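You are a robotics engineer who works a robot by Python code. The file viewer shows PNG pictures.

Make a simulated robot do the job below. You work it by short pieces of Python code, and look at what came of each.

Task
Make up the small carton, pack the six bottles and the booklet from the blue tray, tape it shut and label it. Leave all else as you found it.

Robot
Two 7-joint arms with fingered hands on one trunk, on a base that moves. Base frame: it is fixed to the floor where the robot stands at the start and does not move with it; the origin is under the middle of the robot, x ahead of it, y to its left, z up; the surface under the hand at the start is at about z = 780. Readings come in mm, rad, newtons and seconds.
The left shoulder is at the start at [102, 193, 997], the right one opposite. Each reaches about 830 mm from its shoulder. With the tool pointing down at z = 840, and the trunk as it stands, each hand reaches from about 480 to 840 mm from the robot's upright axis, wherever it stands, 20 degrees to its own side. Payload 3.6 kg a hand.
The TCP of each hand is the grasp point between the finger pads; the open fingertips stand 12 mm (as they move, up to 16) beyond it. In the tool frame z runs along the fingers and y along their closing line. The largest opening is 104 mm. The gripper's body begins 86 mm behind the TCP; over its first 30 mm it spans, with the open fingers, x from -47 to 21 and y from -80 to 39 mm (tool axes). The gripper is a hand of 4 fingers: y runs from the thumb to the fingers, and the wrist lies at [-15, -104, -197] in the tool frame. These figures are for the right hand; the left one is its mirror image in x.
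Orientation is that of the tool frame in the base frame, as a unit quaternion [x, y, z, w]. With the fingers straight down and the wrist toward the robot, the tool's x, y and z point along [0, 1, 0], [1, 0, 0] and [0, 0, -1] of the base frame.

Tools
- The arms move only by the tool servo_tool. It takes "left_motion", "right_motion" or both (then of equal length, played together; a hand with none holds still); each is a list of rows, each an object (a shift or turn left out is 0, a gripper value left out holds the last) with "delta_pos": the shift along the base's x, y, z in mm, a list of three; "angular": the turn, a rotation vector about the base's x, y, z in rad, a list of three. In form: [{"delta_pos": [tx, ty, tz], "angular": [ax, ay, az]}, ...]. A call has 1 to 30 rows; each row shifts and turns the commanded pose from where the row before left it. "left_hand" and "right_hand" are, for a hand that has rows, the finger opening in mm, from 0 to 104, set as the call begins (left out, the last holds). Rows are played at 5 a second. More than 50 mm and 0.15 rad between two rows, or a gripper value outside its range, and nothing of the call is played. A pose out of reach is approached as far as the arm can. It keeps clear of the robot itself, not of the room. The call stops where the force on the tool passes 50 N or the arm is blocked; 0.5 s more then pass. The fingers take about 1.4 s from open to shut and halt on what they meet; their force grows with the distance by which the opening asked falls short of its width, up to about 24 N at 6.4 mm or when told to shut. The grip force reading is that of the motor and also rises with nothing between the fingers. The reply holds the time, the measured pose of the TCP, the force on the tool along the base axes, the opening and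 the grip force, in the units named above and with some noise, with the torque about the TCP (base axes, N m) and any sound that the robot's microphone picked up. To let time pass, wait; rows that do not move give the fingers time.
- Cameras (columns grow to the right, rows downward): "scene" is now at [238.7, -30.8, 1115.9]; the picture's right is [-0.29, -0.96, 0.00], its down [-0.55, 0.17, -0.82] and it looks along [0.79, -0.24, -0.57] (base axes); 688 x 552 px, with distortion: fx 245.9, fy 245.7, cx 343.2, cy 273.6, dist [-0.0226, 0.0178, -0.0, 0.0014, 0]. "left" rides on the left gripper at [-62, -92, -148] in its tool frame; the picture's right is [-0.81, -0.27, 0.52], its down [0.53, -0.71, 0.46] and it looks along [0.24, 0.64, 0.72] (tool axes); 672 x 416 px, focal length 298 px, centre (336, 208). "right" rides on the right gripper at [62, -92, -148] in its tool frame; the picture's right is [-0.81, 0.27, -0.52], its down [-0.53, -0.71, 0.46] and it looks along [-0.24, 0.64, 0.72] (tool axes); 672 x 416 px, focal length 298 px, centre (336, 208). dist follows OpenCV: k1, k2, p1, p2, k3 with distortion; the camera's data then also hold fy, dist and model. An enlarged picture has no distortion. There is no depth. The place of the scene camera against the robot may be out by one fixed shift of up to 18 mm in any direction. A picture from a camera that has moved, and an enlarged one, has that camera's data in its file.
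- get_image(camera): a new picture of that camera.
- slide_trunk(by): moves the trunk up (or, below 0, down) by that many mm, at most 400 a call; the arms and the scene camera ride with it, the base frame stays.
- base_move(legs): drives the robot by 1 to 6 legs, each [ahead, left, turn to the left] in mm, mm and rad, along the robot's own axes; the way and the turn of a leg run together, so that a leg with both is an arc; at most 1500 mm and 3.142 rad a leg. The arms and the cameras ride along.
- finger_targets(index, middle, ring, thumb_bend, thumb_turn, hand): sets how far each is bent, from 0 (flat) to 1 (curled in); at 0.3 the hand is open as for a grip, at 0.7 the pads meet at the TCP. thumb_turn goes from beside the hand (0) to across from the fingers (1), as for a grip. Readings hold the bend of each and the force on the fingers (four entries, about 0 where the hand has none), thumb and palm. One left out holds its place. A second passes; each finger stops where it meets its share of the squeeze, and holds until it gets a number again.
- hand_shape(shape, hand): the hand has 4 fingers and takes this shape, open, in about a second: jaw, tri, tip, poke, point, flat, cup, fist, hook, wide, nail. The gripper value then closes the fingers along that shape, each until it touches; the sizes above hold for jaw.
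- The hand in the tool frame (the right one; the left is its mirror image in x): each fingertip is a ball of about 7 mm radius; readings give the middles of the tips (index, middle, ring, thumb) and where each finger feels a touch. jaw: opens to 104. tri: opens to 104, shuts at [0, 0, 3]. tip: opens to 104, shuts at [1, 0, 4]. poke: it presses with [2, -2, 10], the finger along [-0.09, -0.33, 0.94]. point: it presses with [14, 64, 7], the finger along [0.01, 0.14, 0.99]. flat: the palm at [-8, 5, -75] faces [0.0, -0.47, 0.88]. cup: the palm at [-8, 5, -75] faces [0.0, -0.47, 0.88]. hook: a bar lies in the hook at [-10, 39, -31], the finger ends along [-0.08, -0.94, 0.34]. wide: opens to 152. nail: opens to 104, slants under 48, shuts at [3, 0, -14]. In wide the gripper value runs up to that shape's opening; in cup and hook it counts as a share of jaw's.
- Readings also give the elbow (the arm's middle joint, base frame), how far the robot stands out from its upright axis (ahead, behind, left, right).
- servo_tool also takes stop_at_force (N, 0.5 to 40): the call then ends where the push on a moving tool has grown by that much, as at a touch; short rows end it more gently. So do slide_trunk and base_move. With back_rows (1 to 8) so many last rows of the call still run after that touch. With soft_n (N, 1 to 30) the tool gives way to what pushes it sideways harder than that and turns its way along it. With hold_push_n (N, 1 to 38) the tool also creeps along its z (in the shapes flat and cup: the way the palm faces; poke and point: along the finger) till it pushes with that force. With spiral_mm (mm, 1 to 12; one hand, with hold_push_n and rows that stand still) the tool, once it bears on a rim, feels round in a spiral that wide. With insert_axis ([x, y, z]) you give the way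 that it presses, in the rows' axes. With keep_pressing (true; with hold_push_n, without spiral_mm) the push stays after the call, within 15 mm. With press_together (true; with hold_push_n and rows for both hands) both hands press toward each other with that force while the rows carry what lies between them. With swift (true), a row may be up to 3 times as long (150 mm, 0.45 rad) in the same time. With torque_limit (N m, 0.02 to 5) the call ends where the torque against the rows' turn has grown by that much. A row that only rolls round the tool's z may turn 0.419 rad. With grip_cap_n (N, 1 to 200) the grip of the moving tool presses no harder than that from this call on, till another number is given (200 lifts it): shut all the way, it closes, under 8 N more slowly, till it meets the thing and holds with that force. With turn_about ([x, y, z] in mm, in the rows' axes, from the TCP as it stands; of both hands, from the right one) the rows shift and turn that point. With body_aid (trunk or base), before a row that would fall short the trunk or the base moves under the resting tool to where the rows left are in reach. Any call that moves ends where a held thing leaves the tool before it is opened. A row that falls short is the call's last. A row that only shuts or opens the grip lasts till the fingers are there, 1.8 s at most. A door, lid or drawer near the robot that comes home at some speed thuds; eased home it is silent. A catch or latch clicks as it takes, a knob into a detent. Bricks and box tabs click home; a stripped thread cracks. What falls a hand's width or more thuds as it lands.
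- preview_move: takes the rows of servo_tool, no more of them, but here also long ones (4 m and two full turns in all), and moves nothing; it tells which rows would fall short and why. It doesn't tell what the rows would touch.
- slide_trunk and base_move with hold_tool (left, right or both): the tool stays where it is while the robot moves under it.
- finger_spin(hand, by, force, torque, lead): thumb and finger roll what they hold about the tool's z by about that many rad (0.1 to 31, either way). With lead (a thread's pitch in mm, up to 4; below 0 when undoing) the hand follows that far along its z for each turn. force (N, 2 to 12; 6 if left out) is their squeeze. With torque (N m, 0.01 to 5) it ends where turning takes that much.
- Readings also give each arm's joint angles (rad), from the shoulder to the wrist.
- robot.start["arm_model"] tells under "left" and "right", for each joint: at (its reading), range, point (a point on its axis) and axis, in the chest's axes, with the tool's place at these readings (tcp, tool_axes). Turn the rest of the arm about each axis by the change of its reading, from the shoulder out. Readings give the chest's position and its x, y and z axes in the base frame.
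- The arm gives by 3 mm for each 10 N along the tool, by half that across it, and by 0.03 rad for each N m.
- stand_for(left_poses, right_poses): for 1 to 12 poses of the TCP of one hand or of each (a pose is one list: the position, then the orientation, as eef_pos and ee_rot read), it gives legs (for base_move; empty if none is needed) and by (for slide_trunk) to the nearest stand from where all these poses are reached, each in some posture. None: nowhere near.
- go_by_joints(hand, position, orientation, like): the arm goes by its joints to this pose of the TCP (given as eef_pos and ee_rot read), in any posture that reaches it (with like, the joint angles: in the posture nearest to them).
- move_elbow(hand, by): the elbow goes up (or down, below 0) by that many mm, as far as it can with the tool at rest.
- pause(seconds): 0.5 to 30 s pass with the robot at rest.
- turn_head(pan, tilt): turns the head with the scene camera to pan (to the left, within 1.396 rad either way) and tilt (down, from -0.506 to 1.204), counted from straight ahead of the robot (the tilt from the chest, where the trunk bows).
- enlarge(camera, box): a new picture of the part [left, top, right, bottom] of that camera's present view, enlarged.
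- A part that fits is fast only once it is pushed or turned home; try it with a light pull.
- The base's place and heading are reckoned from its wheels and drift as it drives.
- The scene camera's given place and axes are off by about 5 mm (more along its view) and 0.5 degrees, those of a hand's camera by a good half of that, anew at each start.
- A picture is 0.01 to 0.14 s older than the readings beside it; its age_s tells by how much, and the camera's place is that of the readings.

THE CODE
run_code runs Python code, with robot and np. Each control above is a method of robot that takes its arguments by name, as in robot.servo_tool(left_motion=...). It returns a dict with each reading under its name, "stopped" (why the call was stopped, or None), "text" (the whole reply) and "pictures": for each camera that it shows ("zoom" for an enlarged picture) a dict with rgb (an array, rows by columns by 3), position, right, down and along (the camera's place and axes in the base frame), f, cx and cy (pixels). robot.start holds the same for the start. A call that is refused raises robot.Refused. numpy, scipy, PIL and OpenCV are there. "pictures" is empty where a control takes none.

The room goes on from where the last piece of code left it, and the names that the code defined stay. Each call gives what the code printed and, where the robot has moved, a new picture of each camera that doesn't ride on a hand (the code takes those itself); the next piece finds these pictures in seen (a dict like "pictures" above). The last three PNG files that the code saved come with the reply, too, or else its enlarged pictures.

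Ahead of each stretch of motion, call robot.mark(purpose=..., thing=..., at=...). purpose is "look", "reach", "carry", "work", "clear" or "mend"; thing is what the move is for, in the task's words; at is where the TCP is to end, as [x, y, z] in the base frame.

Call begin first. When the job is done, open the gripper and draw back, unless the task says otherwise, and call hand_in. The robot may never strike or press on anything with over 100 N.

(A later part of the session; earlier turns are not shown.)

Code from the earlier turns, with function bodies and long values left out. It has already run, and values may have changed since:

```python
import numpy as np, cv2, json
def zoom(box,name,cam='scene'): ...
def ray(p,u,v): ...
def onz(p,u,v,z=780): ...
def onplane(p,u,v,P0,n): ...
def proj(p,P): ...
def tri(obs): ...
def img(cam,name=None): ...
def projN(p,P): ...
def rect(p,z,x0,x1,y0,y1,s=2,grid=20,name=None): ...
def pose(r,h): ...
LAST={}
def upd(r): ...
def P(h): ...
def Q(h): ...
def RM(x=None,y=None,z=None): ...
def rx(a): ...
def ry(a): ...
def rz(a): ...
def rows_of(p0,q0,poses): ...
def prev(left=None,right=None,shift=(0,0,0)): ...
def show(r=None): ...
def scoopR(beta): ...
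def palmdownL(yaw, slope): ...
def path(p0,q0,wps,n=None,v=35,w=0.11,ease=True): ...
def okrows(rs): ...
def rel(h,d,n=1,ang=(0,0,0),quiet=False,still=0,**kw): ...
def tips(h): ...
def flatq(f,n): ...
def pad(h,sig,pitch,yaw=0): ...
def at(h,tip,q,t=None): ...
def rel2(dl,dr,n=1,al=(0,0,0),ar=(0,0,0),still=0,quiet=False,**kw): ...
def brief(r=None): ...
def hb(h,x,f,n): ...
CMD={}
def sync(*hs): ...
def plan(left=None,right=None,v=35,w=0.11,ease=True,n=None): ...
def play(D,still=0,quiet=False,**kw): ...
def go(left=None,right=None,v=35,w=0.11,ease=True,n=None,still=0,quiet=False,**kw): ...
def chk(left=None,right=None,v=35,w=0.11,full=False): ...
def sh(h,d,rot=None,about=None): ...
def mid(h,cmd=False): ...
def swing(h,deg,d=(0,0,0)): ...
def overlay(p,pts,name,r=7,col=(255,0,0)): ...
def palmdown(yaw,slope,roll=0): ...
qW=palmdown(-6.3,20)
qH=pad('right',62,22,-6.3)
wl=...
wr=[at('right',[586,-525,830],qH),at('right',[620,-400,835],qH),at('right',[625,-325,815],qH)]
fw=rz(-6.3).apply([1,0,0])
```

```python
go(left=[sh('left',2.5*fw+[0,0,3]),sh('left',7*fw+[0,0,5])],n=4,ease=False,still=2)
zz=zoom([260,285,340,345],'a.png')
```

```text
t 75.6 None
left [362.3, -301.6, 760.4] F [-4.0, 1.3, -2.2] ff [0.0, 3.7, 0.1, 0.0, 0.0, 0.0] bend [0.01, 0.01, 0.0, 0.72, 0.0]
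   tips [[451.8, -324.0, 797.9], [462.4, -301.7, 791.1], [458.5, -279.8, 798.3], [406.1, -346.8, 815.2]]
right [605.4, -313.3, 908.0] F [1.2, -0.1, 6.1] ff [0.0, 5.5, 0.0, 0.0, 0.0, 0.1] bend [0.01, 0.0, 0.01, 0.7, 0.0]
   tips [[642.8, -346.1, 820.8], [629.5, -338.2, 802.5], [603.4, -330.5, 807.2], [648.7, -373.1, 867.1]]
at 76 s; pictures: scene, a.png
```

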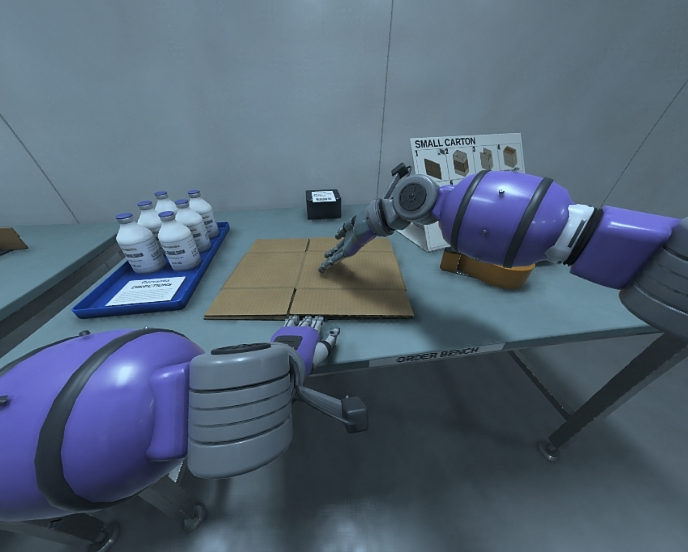

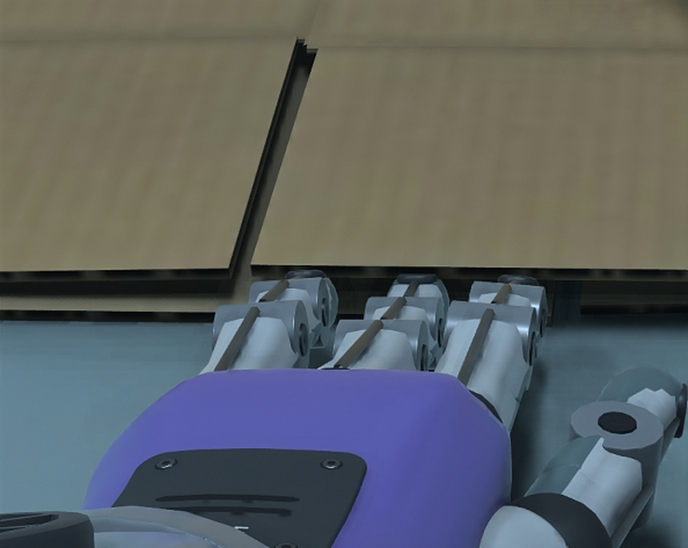

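```python
go(right=[sh('right',[0,0,-6])],n=2,quiet=True)
go(left=[sh('left',1.5*fw+[0,0,10])],n=5,ease=False,still=3)
zz=zoom([260,280,340,340],'a.png')
R6=img('right','b.png')
```

```text
t 78.6 None
left [363.3, -301.2, 769.5] F [-2.2, 0.3, -3.0] ff [0.0, 4.2, 0.1, 0.0, 0.0, 0.0] bend [0.01, 0.01, 0.0, 0.72, 0.0]
   tips [[453.1, -323.4, 806.3], [465.3, -302.4, 802.6], [459.8, -279.2, 806.6], [407.7, -346.3, 823.9]]
right [604.8, -312.5, 905.3] F [1.2, 0.0, 11.0] ff [0.1, 11.4, 0.0, 0.0, 0.0, 0.0] bend [0.01, 0.0, 0.01, 0.7, 0.0]
   tips [[643.1, -345.4, 818.6], [628.2, -333.6, 803.0], [603.5, -330.0, 804.3], [648.5, -372.3, 864.9]]
at 79 s; pictures: scene, a.png, b.png
```

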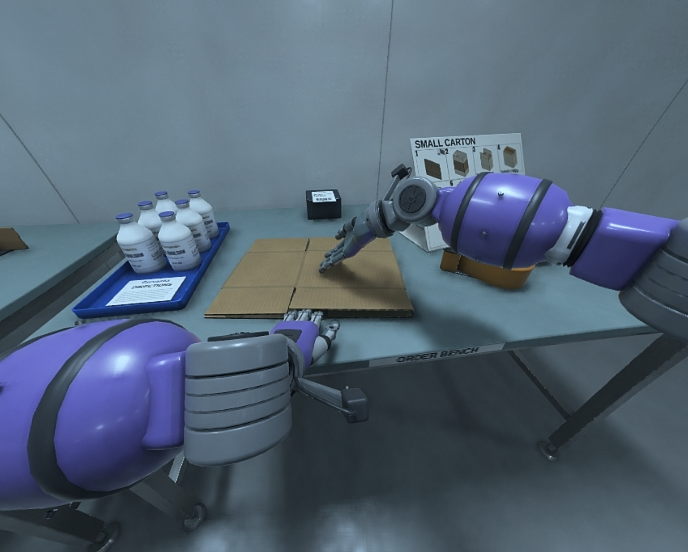

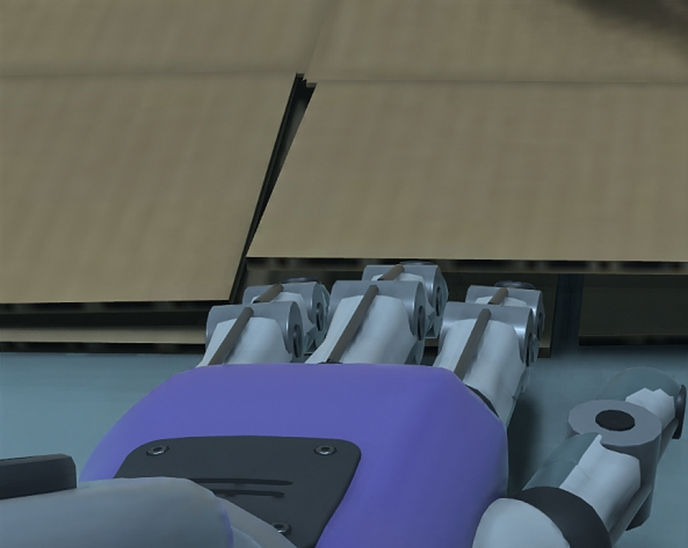

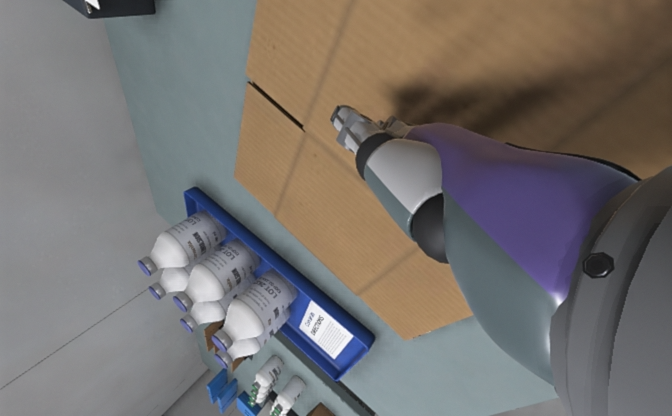

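```python
go(left=[sh('left',12*fw+[0,0,-5]),sh('left',24*fw+[0,0,-9])],n=8,ease=False,still=2,stop_at_force=5)
zz=zoom([260,275,340,335],'a.png')
```

```text
>> stopped in row 10 (left hand): the force on the tool changed by as much as was asked; the commanded pose now lies on the row's line, as far along as the tool got
t 81.1 stopped in row 10 (left hand): the force on the tool changed by as much as was asked; the commanded pose now lies on the row's line, as far along as the tool got
left [385.3, -303.7, 758.7] F [-5.0, 0.6, -2.8] ff [0.0, 4.6, 0.1, 0.0, 0.0, 0.0] bend [0.01, 0.0, 0.0, 0.72, 0.0]
   tips [[475.0, -325.9, 795.7], [489.4, -303.8, 793.8], [481.7, -281.6, 796.1], [429.5, -348.8, 813.2]]
right [607.7, -312.4, 908.9] F [2.9, -0.6, 5.7] ff [0.0, 5.4, 0.0, 0.0, 0.0, 0.1] bend [0.01, 0.0, 0.01, 0.7, 0.0]
   tips [[648.6, -345.2, 823.3], [628.9, -333.4, 803.0], [609.4, -329.9, 807.9], [652.8, -372.1, 869.8]]
at 81 s; pictures: scene, a.png
```

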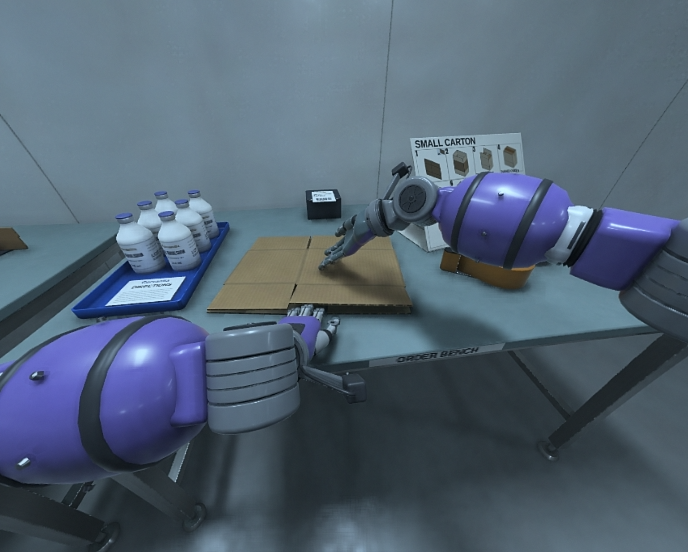

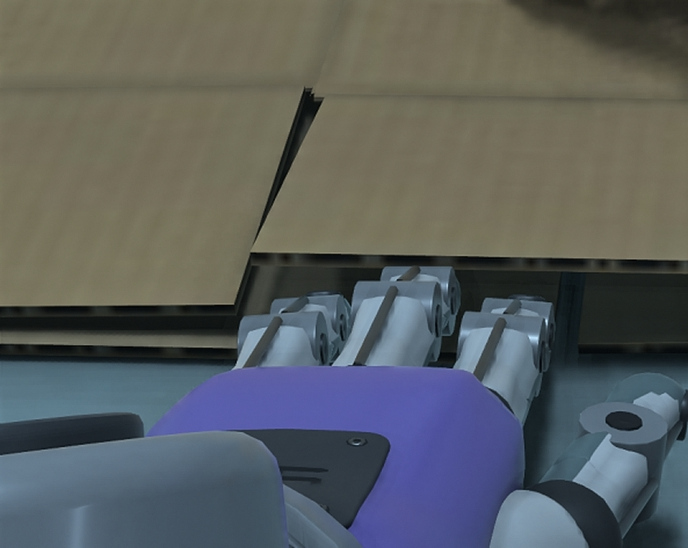

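```python
H0=onz(zz,322,98,794);print(H0)
go(right=[sh('right',[0,0,-9])],n=3,quiet=True,still=1); print(LAST['right_contact_force'])
hx=H0+rz(-6.3).apply([0,-31,-2])
def flap_pt(phi,rad=68,off=9):
    a=np.radians(phi); return hx+(-rad*np.cos(a)-off*np.sin(a))*fw+np.array([0,0,rad*np.sin(a)-off*np.cos(a)])
print(mid('left'),[flap_pt(a) for a in(10,20,35,55)])
go(left=[at('left',flap_pt(20),qW),at('left',flap_pt(35),qW)],v=8,still=3)
zz=zoom([240,240,380,340],'a.png')
```

```text
[ 567.75 -278.39  794.  ]
[-3.0, -0.7, 11.1]
[ 488.45 -303.25  791.3 ] [array([ 496.24, -301.68,  794.94]), array([ 497.78, -301.86,  806.8 ]), array([ 503.86, -302.53,  823.63]), array([ 518.26, -304.12,  842.54])]
t 84.7 None
left [401.1, -301.7, 789.9] F [-1.5, -0.4, -4.8] ff [0.0, 5.0, 0.0, 0.0, 0.0, 0.1] bend [0.01, 0.0, 0.0, 0.72, 0.0]
   tips [[491.3, -324.0, 825.8], [504.7, -303.1, 822.1], [498.0, -279.8, 826.1], [445.9, -346.8, 843.9]]
right [608.8, -313.3, 903.3] F [4.1, 0.6, 10.6] ff [0.1, 11.2, 0.1, 0.0, 0.1, 0.0] bend [0.01, 0.0, 0.02, 0.7, 0.0]
   tips [[650.8, -346.1, 818.3], [637.6, -335.5, 802.1], [612.7, -329.2, 803.5], [654.3, -373.1, 864.8]]
at 85 s; pictures: scene, a.png
```

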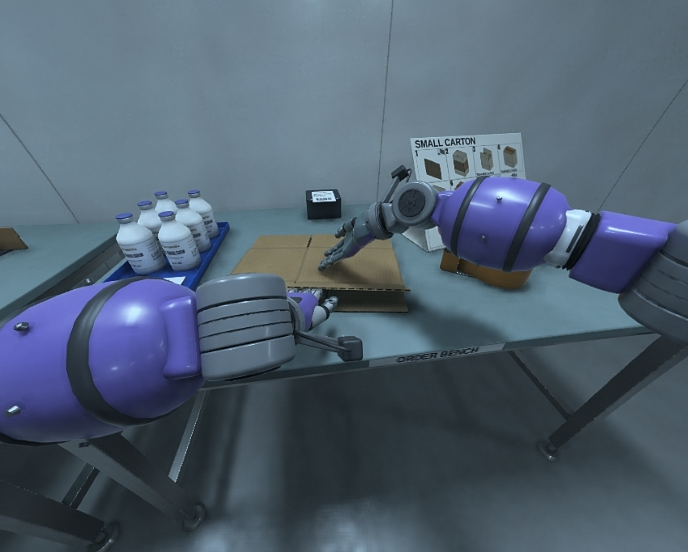

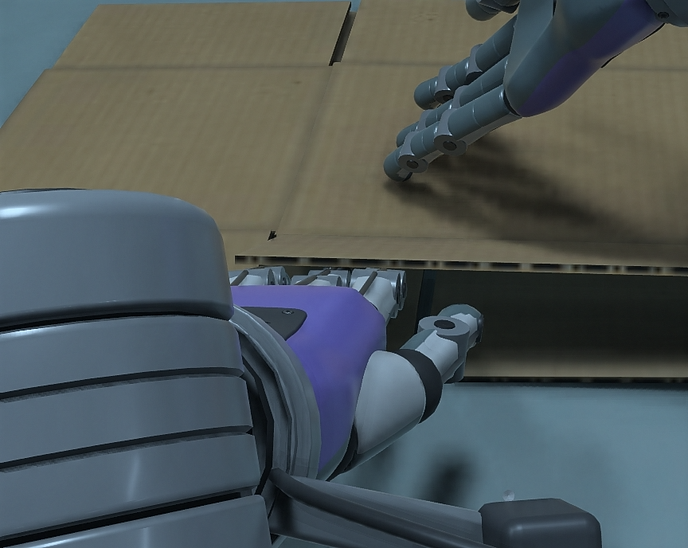

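```python
H0=onz(zz,275,234,794);print(H0)
hx=H0+rz(-6.3).apply([0,-31,-2])
go(left=[at('left',flap_pt(48,70),qW),at('left',flap_pt(62,70),qW)],v=8,still=3)
zz=zoom([240,230,380,330],'a.png')
R6=img('right','b.png')
```

```text
[ 577.87 -274.28  794.  ]
t 87.2 None
left [430.9, -301.1, 816.7] F [-4.1, -1.0, -2.3] ff [0.0, 4.2, 0.0, 0.0, 0.0, 0.0] bend [0.01, 0.0, 0.0, 0.72, 0.0]
   tips [[520.5, -323.5, 853.9], [535.7, -301.5, 853.3], [527.3, -279.3, 854.2], [474.9, -346.2, 871.3]]
right [607.3, -312.2, 905.0] F [2.2, -0.5, 11.1] ff [0.0, 11.4, 0.0, 0.0, 0.0, 0.0] bend [0.01, 0.01, 0.01, 0.7, 0.0]
   tips [[649.3, -344.9, 820.0], [633.5, -334.0, 802.5], [611.2, -328.2, 804.1], [652.8, -371.9, 866.5]]
at 87 s; pictures: scene, a.png, b.png
```

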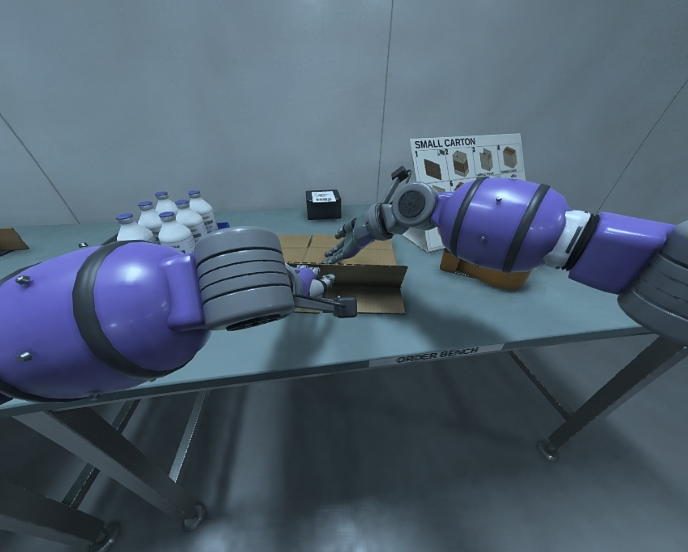

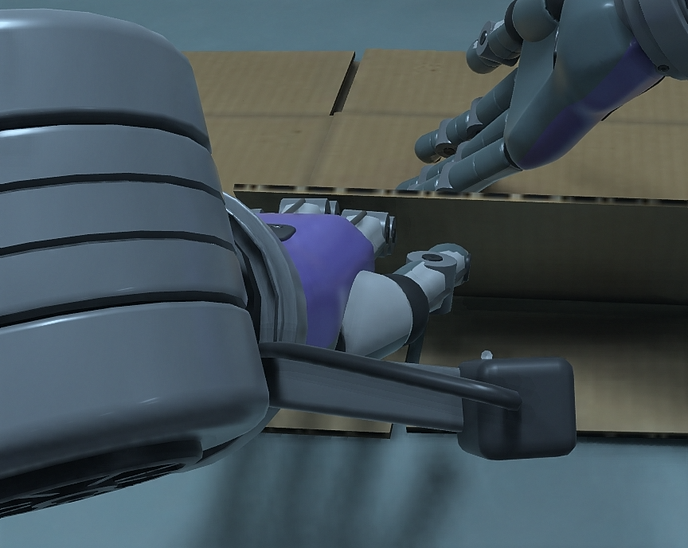

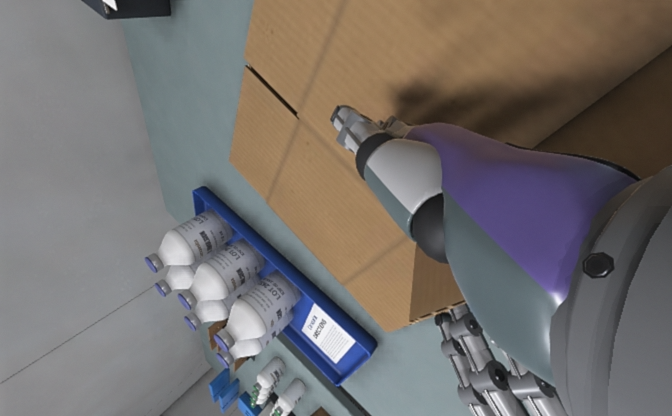

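```python
robot.mark(purpose='reach',thing='small carton',at=[455,-303,756])
go(left=[at('left',[533,-301,815],qW),at('left',[556,-302,795],qW)],v=15,still=1)
zz=zoom([240,240,420,350],'a.png')
L6=img('left','b.png')
```

```text
t 89.1 None
left [453.5, -301.7, 762.9] F [-1.3, -0.3, -1.0] ff [0.8, 0.8, 0.1, 0.0, 0.1, 0.0] bend [0.0, 0.0, 0.0, 0.72, 0.0]
   tips [[543.2, -323.0, 799.7], [556.6, -302.7, 795.7], [549.8, -279.9, 800.6], [497.4, -346.9, 817.5]]
right [608.6, -312.1, 903.6] F [3.2, 1.1, 8.6] ff [0.0, 9.5, 0.0, 0.0, 0.0, 0.0] bend [0.01, 0.01, 0.01, 0.7, 0.0]
   tips [[650.2, -344.7, 818.3], [634.2, -335.4, 801.7], [612.0, -327.9, 802.6], [653.9, -371.8, 864.8]]
at 89 s; pictures: scene, a.png, b.png
```

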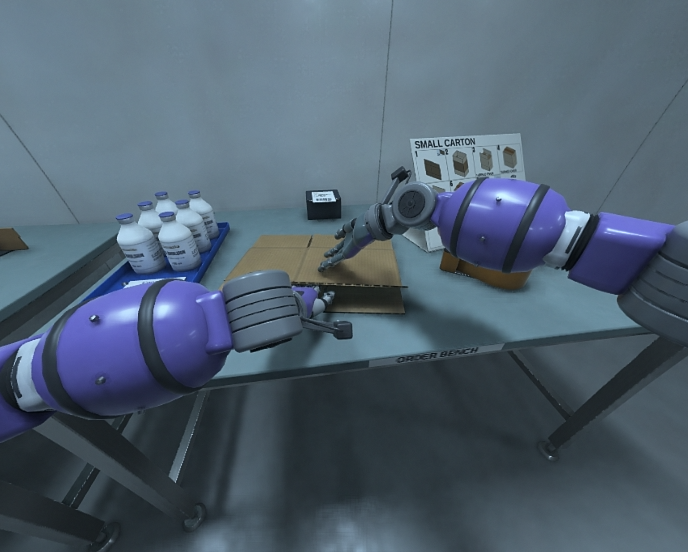

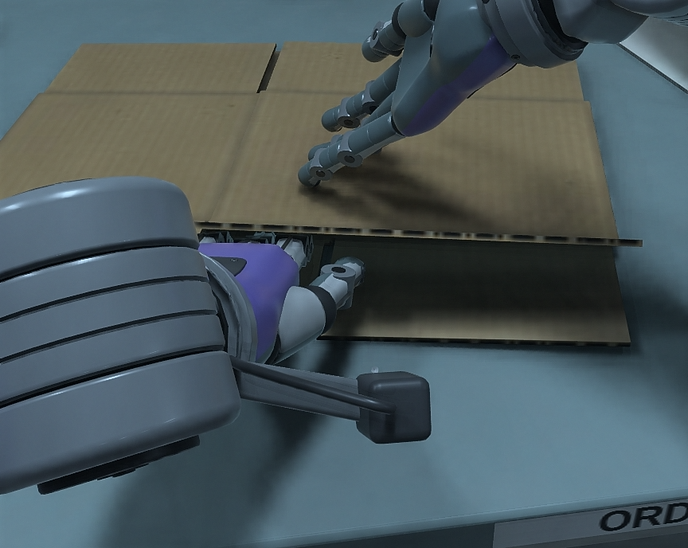

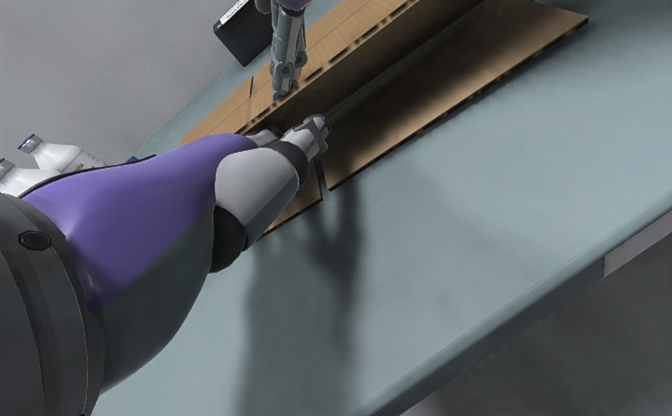

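```python
print('fold far',onz(zz,588,101,793),'W flap corner',onz(zz,630,346,788),'bottom slot near',onz(zz,320,340,782),'far slot',onz(zz,260,92,794),onz(zz,276,44,794))
robot.mark(purpose='work',thing='small carton',at=[453,-302,752])
go(left=[sh('left',[1,0,-12])],n=3,still=2)
```

```text
fold far [ 702.92 -530.72  793.  ] W flap corner [ 461.73 -486.34  788.  ] bottom slot near [ 488.07 -331.82  782.  ] far slot [ 738.16 -297.58  794.  ] [ 817.45 -308.76  794.  ]
t 90.6 None
left [453.3, -302.3, 750.6] F [0.5, 0.1, 2.4] ff [0.4, 2.7, 0.6, 0.0, 0.0, 0.0] bend [0.0, 0.0, 0.0, 0.72, 0.0]
   tips [[542.5, -323.6, 789.9], [557.2, -302.0, 788.3], [549.7, -279.5, 789.0], [496.8, -347.4, 805.6]]
right [607.1, -313.3, 904.5] F [1.5, 1.1, 10.7] ff [0.1, 11.5, 0.1, 0.1, 0.1, 0.0] bend [0.01, 0.0, 0.01, 0.7, 0.0]
   tips [[648.5, -345.8, 819.1], [634.2, -335.2, 802.2], [610.3, -329.0, 803.5], [652.3, -373.0, 865.5]]
at 91 s; pictures: scene
```

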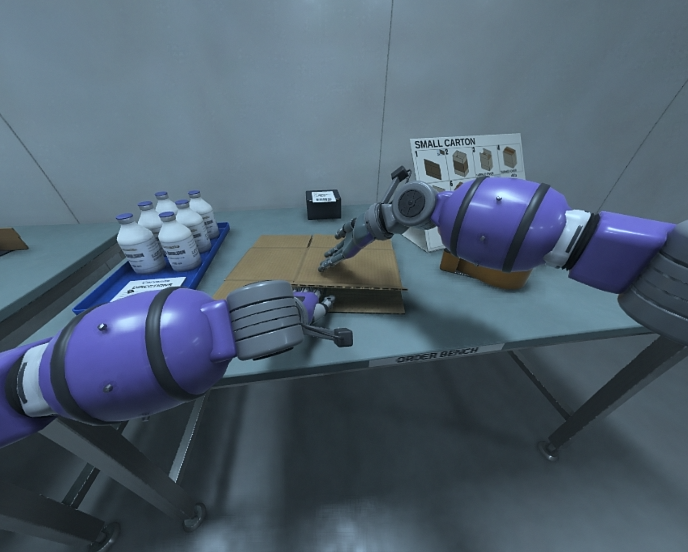

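```python
go(left=[sh('left',[0,0,-9])],n=3,still=1,quiet=True);print(LAST['left_contact_force'],tips('left'))
robot.mark(purpose='reach',thing='small carton',at=[570,-520,895])
YAW=-8.3
qS=pad('right',50,22,YAW)
wr=[at('right',[630,-340,822],qH),at('right',[600,-500,822],qS),at('right',[585,-532,806],qS),at('right',[585,-530,792],qS)]
chk(right=wr)
go(right=wr,v=28,still=1)
print(CMD['right'][0]-P('right')); sync('right')
zz=zoom([330,230,470,340],'a.png')
```

```text
[-3.3, 1.3, 9.1] [[ 544.9  -323.26  789.2 ]
 [ 557.95 -302.17  787.95]
 [ 550.18 -279.98  788.99]
 [ 497.21 -347.62  803.82]]
9 rows: every row is in reach
t 95.5 None
left [458.2, -302.1, 748.0] F [-0.4, 0.4, 10.8] ff [0.4, 11.2, 0.0, 0.1, 0.0, 0.0] bend [0.0, 0.0, 0.0, 0.72, 0.0]
   tips [[546.1, -322.1, 790.6], [560.0, -301.8, 787.3], [552.0, -279.3, 791.2], [499.7, -346.9, 804.8]]
right [565.2, -529.2, 910.3] F [-0.5, 0.4, 0.4] ff [0.0, 0.0, 0.0, 0.0, 0.0, 0.0] bend [0.01, 0.0, 0.01, 0.7, 0.0]
   tips [[605.8, -545.1, 820.0], [591.5, -530.4, 804.1], [568.4, -524.0, 808.2], [608.3, -581.3, 859.8]]
[ -1.84   0.34 -11.94]
at 96 s; pictures: scene, a.png
```

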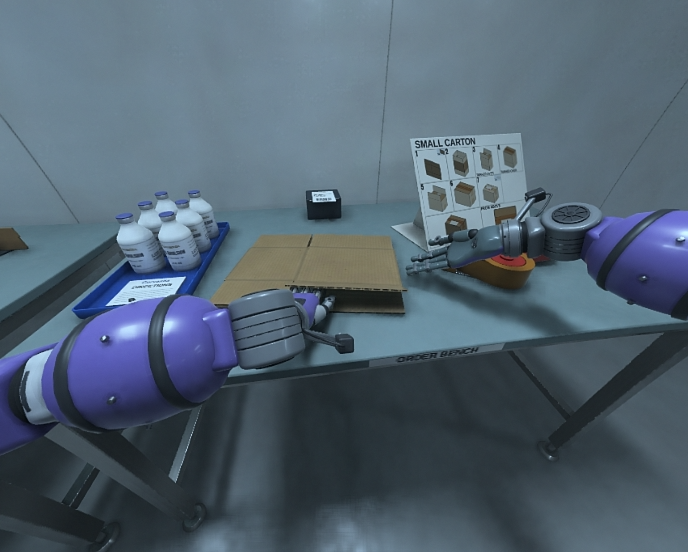

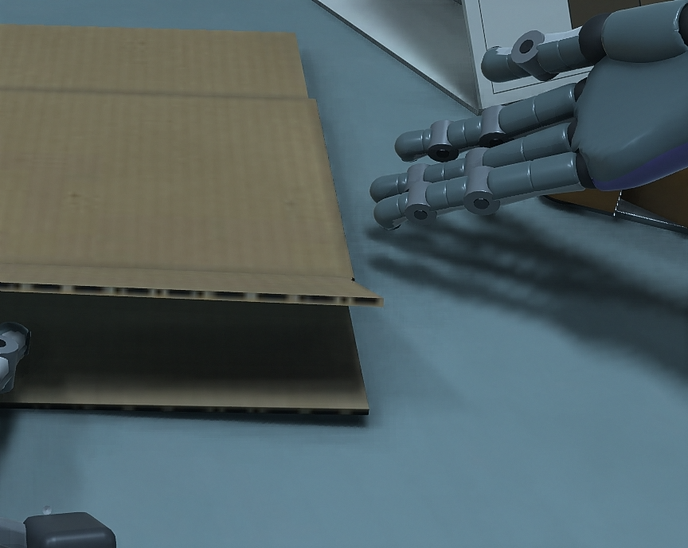

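```python
print('fold near',onz(zz,353,279,794),'far',onz(zz,316,100,794))
lf=rz(YAW).apply([0,1,0]);fw=rz(YAW).apply([1,0,0])
robot.mark(purpose='work',thing='small carton',at=[565,-490,930])
go(right=[at('right',[588,-528,792],qS),at('right',[588,-524,789],qS),at('right',[589,-514,789],qS)],v=6,still=2)
```

```text
fold near [ 540.04 -503.59  794.  ] far [ 701.12 -531.67  794.  ]
t 97.6 None
left [458.6, -302.2, 748.3] F [0.0, 0.4, 10.4] ff [0.1, 13.6, 0.3, 0.0, 0.0, 0.0] bend [0.0, 0.0, 0.0, 0.72, 0.0]
   tips [[547.4, -323.0, 789.5], [559.5, -302.4, 787.7], [553.5, -279.1, 789.6], [500.1, -347.0, 805.1]]
right [567.2, -514.3, 894.4] F [0.8, -1.9, 1.2] ff [0.0, 0.5, 0.9, 0.0, 0.1, 0.0] bend [0.01, 0.0, 0.0, 0.7, 0.0]
   tips [[604.3, -530.1, 802.5], [588.9, -516.7, 788.5], [566.1, -511.9, 791.1], [609.4, -565.8, 842.6]]
at 98 s; pictures: scene
```

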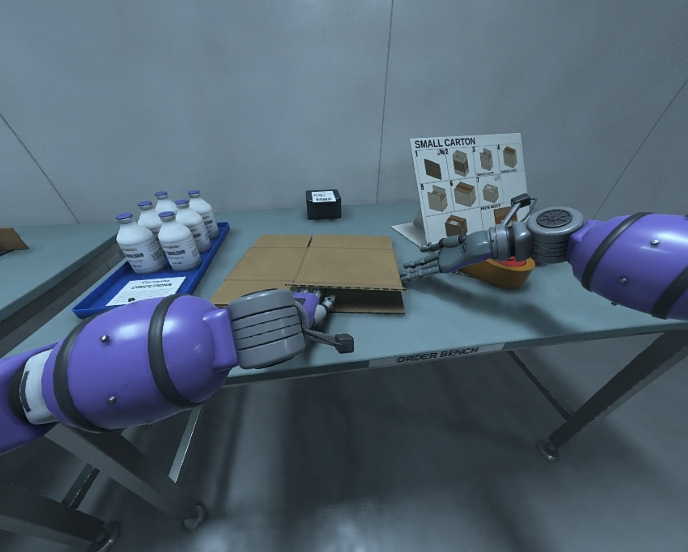

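```python
go(right=[sh('right',6*lf),sh('right',9*lf+[0,0,8]),sh('right',12*lf+[0,0,24])],v=6,ease=False,still=2)
zz=zoom([300,230,460,345],'a.png')
L6=img('left','b.png')
```

```text
t 99.8 None
left [457.0, -300.8, 751.0] F [0.0, 2.3, 12.1] ff [0.0, 11.9, 0.1, 0.1, 0.0, 0.1] bend [0.0, 0.0, 0.0, 0.72, 0.0]
   tips [[545.9, -320.8, 792.4], [557.5, -298.6, 789.0], [551.6, -276.9, 792.5], [498.7, -345.2, 808.0]]
right [570.5, -504.7, 918.3] F [0.9, -6.7, -0.6] ff [0.0, 4.4, 1.8, 0.0, 0.0, 0.0] bend [0.01, 0.01, 0.01, 0.7, 0.0]
   tips [[607.7, -522.2, 826.8], [593.5, -508.3, 814.0], [568.2, -504.7, 814.5], [612.6, -557.3, 867.4]]
at 100 s; pictures: scene, a.png, b.png
```

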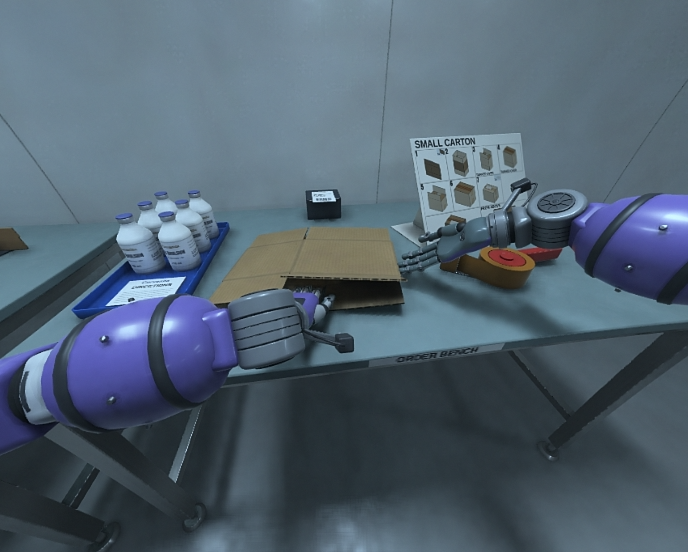

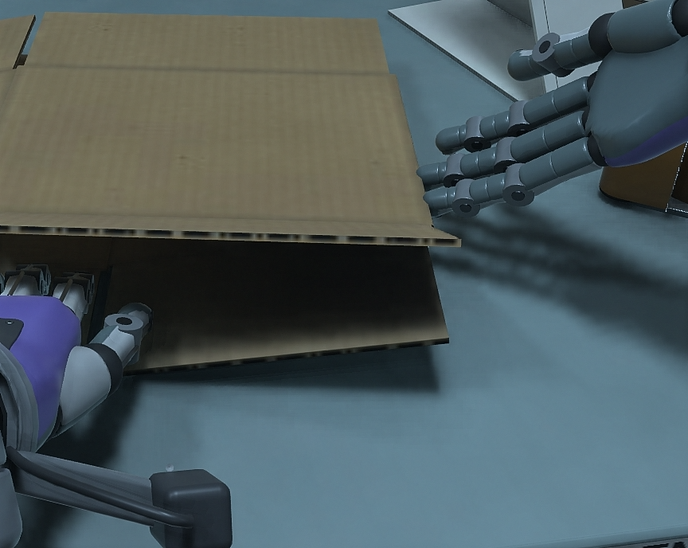

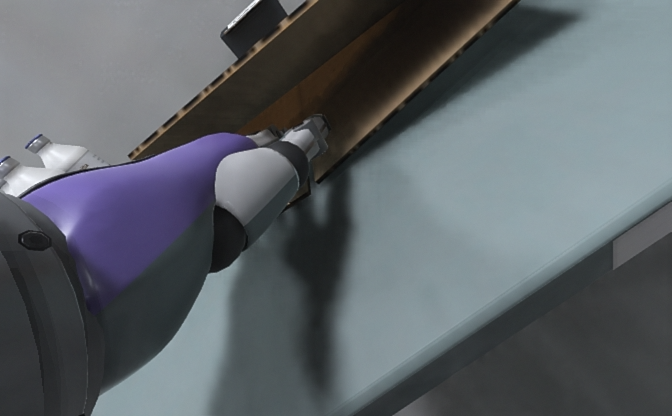

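```python
C0=np.array([613,-342,783.])
def wallpt(th,r,t=0):
    a=np.radians(th); u=-np.cos(a)*lf+np.array([0,0,np.sin(a)]); n=-np.sin(a)*lf-np.array([0,0,np.cos(a)])
    return C0+r*u+t*n
d=mid('right',True)-C0; print('cmd r',np.hypot(d@lf,d[2]),np.degrees(np.arctan2(d[2],-d@lf)),d@fw); d=mid('right')-C0; print('act r',np.hypot(d@lf,d[2]),np.degrees(np.arctan2(d[2],-d@lf)),d@fw)
wr=[at('right',wallpt(t,163),qS) for t in (17,24,31)]
m=mid('left',True)
wl=[sh('left',[0,0,0],rz(-5),m),sh('left',[0,0,0],rz(-18),m),sh('left',[0,0,0],rz(-36),m)]
chk(left=wl,right=wr)
go(left=wl,right=wr,v=8,w=0.07,still=1)
zz=zoom([200,190,460,345],'a.png')
```

```text
cmd r 164.4229928314066 10.51286127319823 1.0806476345120921
act r 169.6918220412723 9.858628189412755 3.6473843652216322
7 rows: every row is in reach
t 102.6 None
left [476.0, -240.7, 750.3] F [1.2, 3.7, 10.8] ff [0.1, 10.7, 0.0, 0.0, 0.0, 0.0] bend [0.0, 0.0, 0.0, 0.72, 0.0]
   tips [[535.9, -309.5, 791.5], [557.8, -300.5, 789.1], [566.4, -277.3, 792.0], [483.4, -301.6, 806.8]]
right [571.7, -484.1, 971.6] F [0.1, -7.9, 0.9] ff [0.1, 5.8, 1.8, 0.0, 0.0, 0.0] bend [0.01, 0.0, 0.01, 0.7, 0.0]
   tips [[608.9, -502.0, 880.2], [593.8, -488.0, 865.6], [570.0, -484.6, 866.7], [613.7, -537.0, 920.9]]
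at 103 s; pictures: scene, a.png
```

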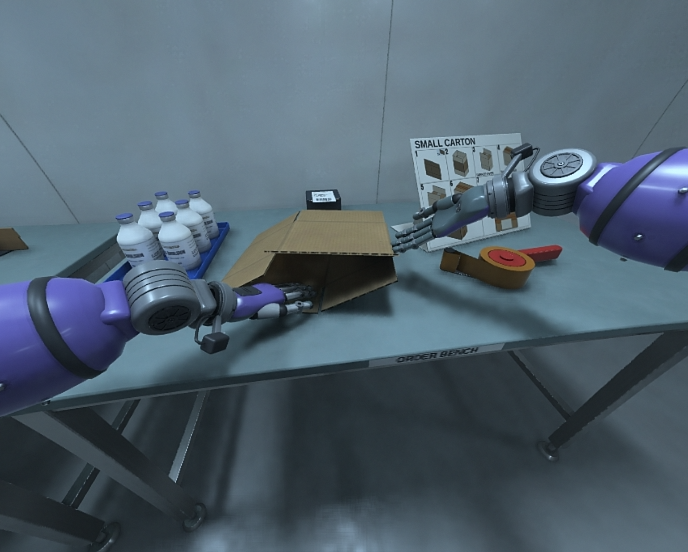

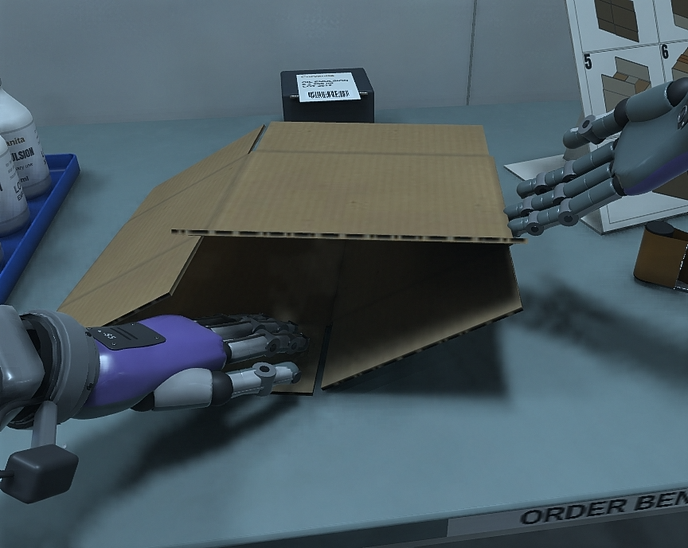

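```python
q1=pad('right',55,26,YAW);q2=pad('right',62,34,YAW);q3=pad('right',68,40,YAW)
wr=[at('right',wallpt(45,164),qS),at('right',wallpt(58,162,3),qS),at('right',wallpt(70,153,7),q1),at('right',wallpt(85,143,8),q2)]
wr2=[at('right',wallpt(100,140,8),q3),at('right',wallpt(122,140,8),q3)]
chk(right=wr+wr2,v=12)
go(right=wr,v=12,still=1)
zz=zoom([200,150,460,345],'a.png')
```

```text
24 rows: right hand would fall short: row 20, 21, 22, 23, 24 (row 20: joint 2, 7 at its end (1 is at the shoulder); short by 9.0 mm and 0.0 rad; another posture of the arm reaches the last pose; with body_aid the robot looks for a place from which the rows are in reach)
t 106.5 None
left [475.8, -241.4, 749.0] F [-0.1, 3.5, 9.7] ff [0.1, 9.7, 0.0, 0.0, 0.1, 0.0] bend [0.0, 0.0, 0.0, 0.72, 0.0]
   tips [[535.9, -310.1, 790.1], [557.8, -301.1, 787.6], [566.3, -277.9, 790.4], [483.4, -302.2, 805.6]]
right [574.4, -334.9, 1019.8] F [-0.6, -3.1, -2.4] ff [0.0, 1.1, 2.0, 0.0, 0.0, 0.0] bend [0.0, 0.0, 0.0, 0.7, 0.0]
   tips [[619.7, -376.1, 940.3], [607.7, -366.7, 919.1], [584.7, -362.1, 914.8], [615.3, -401.4, 987.8]]
at 106 s; pictures: scene, a.png
```

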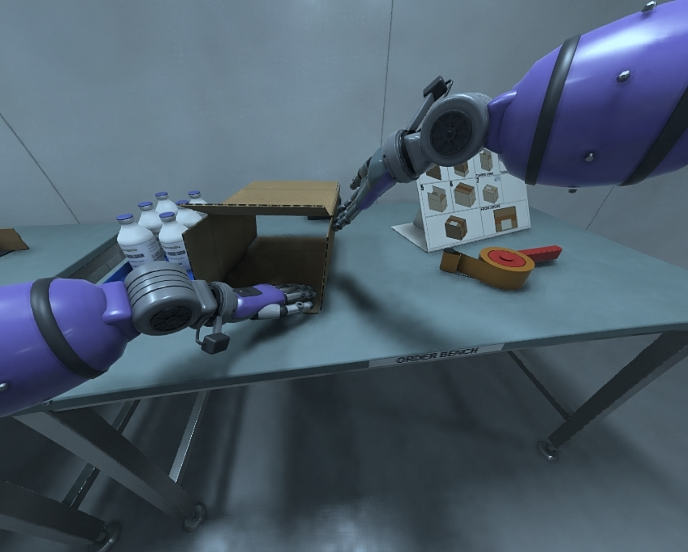

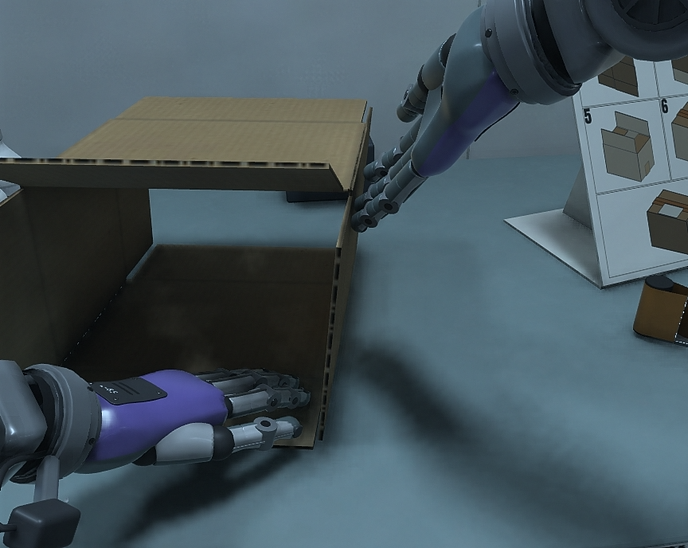

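```python
print(LAST['right_joint angles'],LAST['right_elbow'],LAST['left_joint angles'],LAST['left_elbow'])
for sg,pt in [(62,34),(50,35),(45,45),(55,55),(40,30),(70,60)]:
    q=pad('right',sg,pt,YAW)
    print(sg,pt,end=' ');chk(right=[at('right',wallpt(100,138,8),q),at('right',wallpt(122,138,8),q)],v=12)
```

```text
[-0.377, 2.477, 1.107, 1.623, 1.941, -0.374, 2.588] [222.7, -688.1, 1120.0] [1.906, 0.873, -1.393, 1.888, 1.061, -0.771, 0.393] [205.0, 89.9, 930.9]
62 34 9 rows: right hand would fall short: row 6, 7, 8, 9 (row 6: joint 2 at its end (1 is at the shoulder); short by 6.0 mm and 0.0 rad; another posture of the arm reaches the last pose; with body_aid the robot looks for a place from which the rows are in reach)
50 35 8 rows: every row is in reach
45 45 9 rows: right hand would fall short: row 8, 9 (row 8: joint 2, 5 at its end (1 is at the shoulder); short by 17.0 mm and 0.017 rad; another posture of the arm reaches the last pose; with body_aid the robot looks for a place from which the rows are in reach)
55 55 10 rows: right hand would fall short: row 4, 5, 7, 9 (row 4: joint 1, 7 at its end (1 is at the shoulder); short by 11.0 mm and 0.105 rad; another posture of the arm reaches the last pose; with body_aid the robot looks for a place from which the rows are in reach)
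40 30 9 rows: every row is in reach
70 60 12 rows: right hand would fall short: row 6, 7, 8, 9, 10, 11, 12 (row 6: joint 1, 2, 7 at its end (1 is at the shoulder); short by 10.0 mm and 0.07 rad; another posture of the arm reaches the last pose; with body_aid the robot looks for a place from which the rows are in reach)
at 106 s; pictures: scene
```

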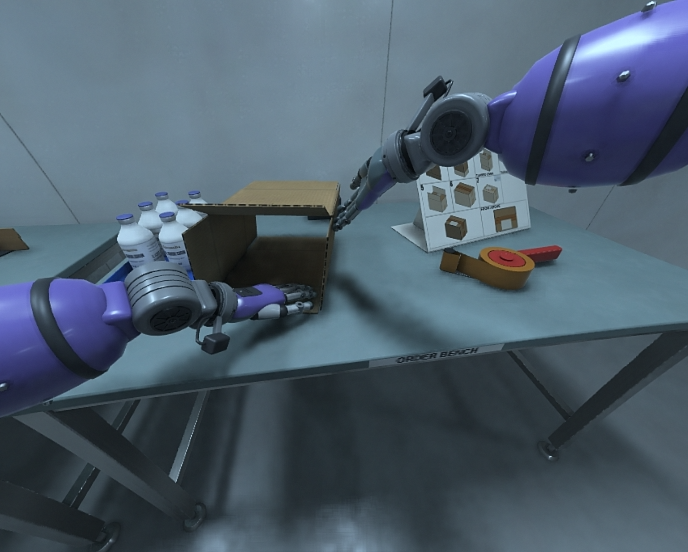

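```python
q4=pad('right',48,33,YAW)
robot.mark(purpose='work',thing='small carton',at=[585,-270,1010])
go(right=[at('right',wallpt(100,138,8),pad('right',54,34,YAW)),at('right',wallpt(121,138,8),q4)],v=10,still=2,stop_at_force=5)
zz=zoom([140,150,420,345],'a.png')
```

```text
t 109.9 None
left [475.7, -241.6, 749.2] F [-0.6, 2.5, 9.2] ff [0.1, 9.8, 0.1, 0.0, 0.0, 0.0] bend [0.0, 0.0, 0.0, 0.72, 0.0]
   tips [[535.6, -310.5, 790.3], [558.4, -300.9, 788.1], [566.1, -278.3, 790.8], [483.1, -302.5, 805.7]]
right [584.3, -275.3, 1007.9] F [-1.1, -0.8, 1.7] ff [0.0, 0.0, 2.3, 0.0, 0.0, 0.0] bend [0.0, 0.01, 0.0, 0.7, 0.0]
   tips [[631.9, -295.3, 921.9], [619.8, -280.5, 905.9], [597.1, -277.0, 900.1], [626.8, -331.5, 961.5]]
at 110 s; pictures: scene, a.png
```

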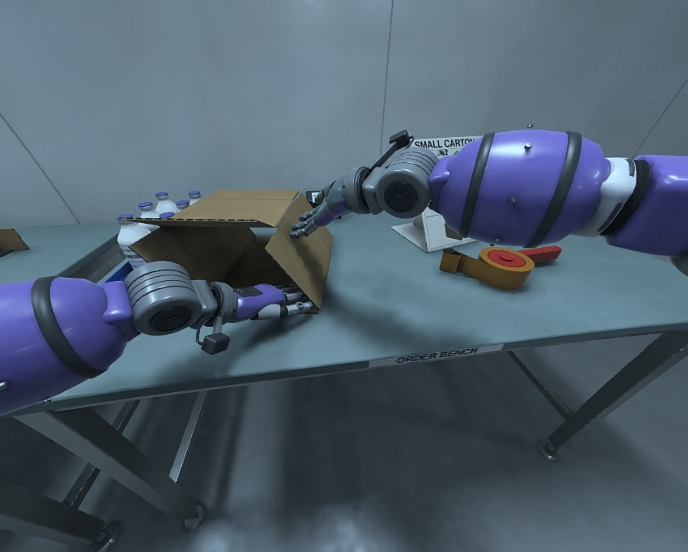

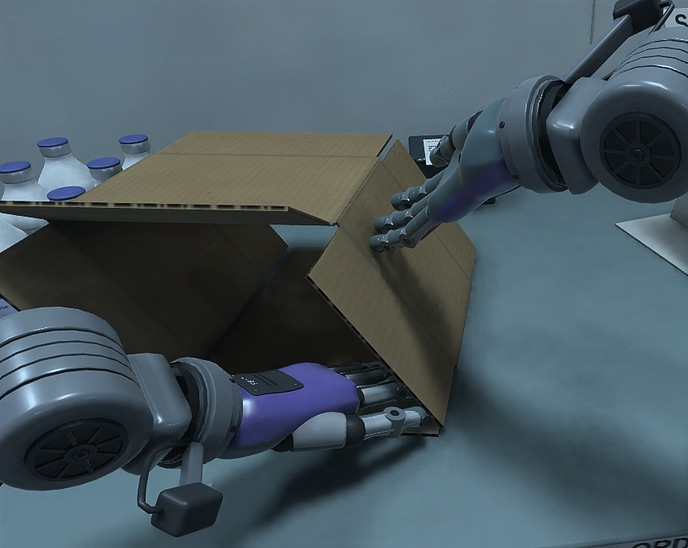

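```python
robot.mark(purpose='clear',thing='small carton',at=[570,-365,1015])
go(right=[at('right',wallpt(100,138,8),q4),at('right',wallpt(76,140,8),q4)],v=16,still=3)
zz=zoom([150,150,400,345],'a.png')
```

```text
t 112.6 None
left [475.9, -241.8, 749.0] F [1.1, 1.8, 9.4] ff [0.0, 9.7, 0.0, 0.0, 0.0, 0.0] bend [0.0, 0.0, 0.0, 0.72, 0.0]
   tips [[535.8, -310.7, 790.1], [558.6, -301.1, 787.9], [566.3, -278.5, 790.6], [483.3, -302.7, 805.5]]
right [570.1, -380.2, 1019.5] F [-0.5, -0.3, -0.3] ff [0.0, 0.1, 0.2, 0.0, 0.1, 0.0] bend [0.0, 0.01, 0.0, 0.7, 0.0]
   tips [[617.6, -399.9, 933.4], [605.4, -385.1, 917.4], [582.9, -377.1, 915.2], [612.7, -436.2, 972.9]]
at 113 s; pictures: scene, a.png
```

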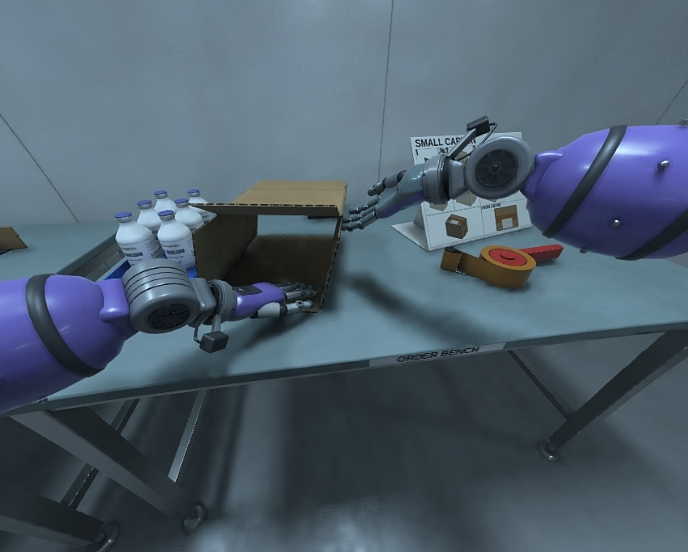

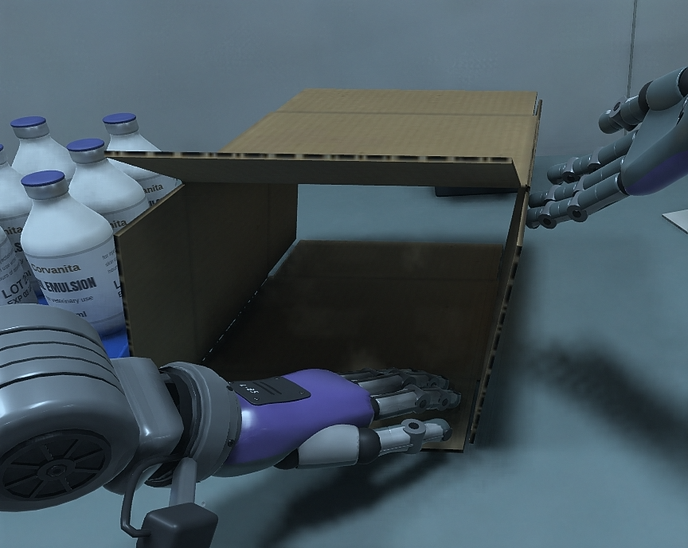

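```python
def zoomcam(base,box):
    # rebuild the intrinsics of an earlier zoom from the same camera pose
    return robot.enlarge(camera='scene',box=box)['pictures']['zoom']
zprev=zoomcam(None,[140,150,420,345])
def ang(p,b,t):
    B=onz(p,*b,783); T=onplane(p,*t,B,fw); d=T-B
    return B,T,np.hypot(d@lf,d[2]),np.degrees(np.arctan2(d[2],-d@lf))
print(ang(zprev,(443,428),(309,276)))
print(ang(zz,(474,443),(521,243)))
print('far bottom',onz(zz,299,241,783),onz(zz,503,245,783))
```

```text
(array([ 490.69, -324.81,  783.  ]), array([ 502.8 , -241.82,  918.62]), np.float64(159.45709059959776), np.float64(121.73515270262789))
(array([ 493.98, -328.88,  783.  ]), array([ 488.88, -363.88,  941.47]), np.float64(162.37466770392808), np.float64(77.41731121287562))
far bottom [ 847.68 -141.91  783.  ] [ 814.33 -370.38  783.  ]
at 113 s; pictures: 204_zoom.png
```

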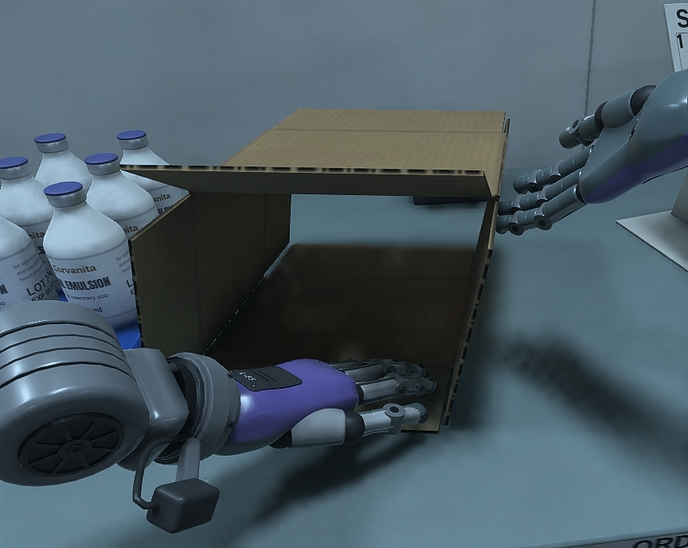

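```python
z8=zoom([300,185,370,240],'a.png')
z9=zoom([175,185,245,240],'b.png')
T=np.array([488.88,-363.88,941.47])
Hh=onplane(zz,521,187,T+1*lf,lf);Fc=onplane(zz,513,160,T+4*lf,lf);print(Hh,Fc)
Hh=onz(zz,521,187,944);print(Hh)
Hl=onz(zz,184,183,944);print(Hl)
Fc=onplane(zz,108,154,Hl,lf);d=Fc-Hl;print(Fc,np.linalg.norm(d),np.degrees(np.arctan2(d[2],-d@fw)))
```

```text
[ 510.12 -365.97  967.34] [ 491.14 -360.17  990.19]
[ 570.49 -370.97  944.  ]
[ 601.35 -139.72  944.  ]
[ 535.89 -130.17  986.36] 78.5477683028081 32.636412674351064
at 113 s; pictures: a.png, b.png
```

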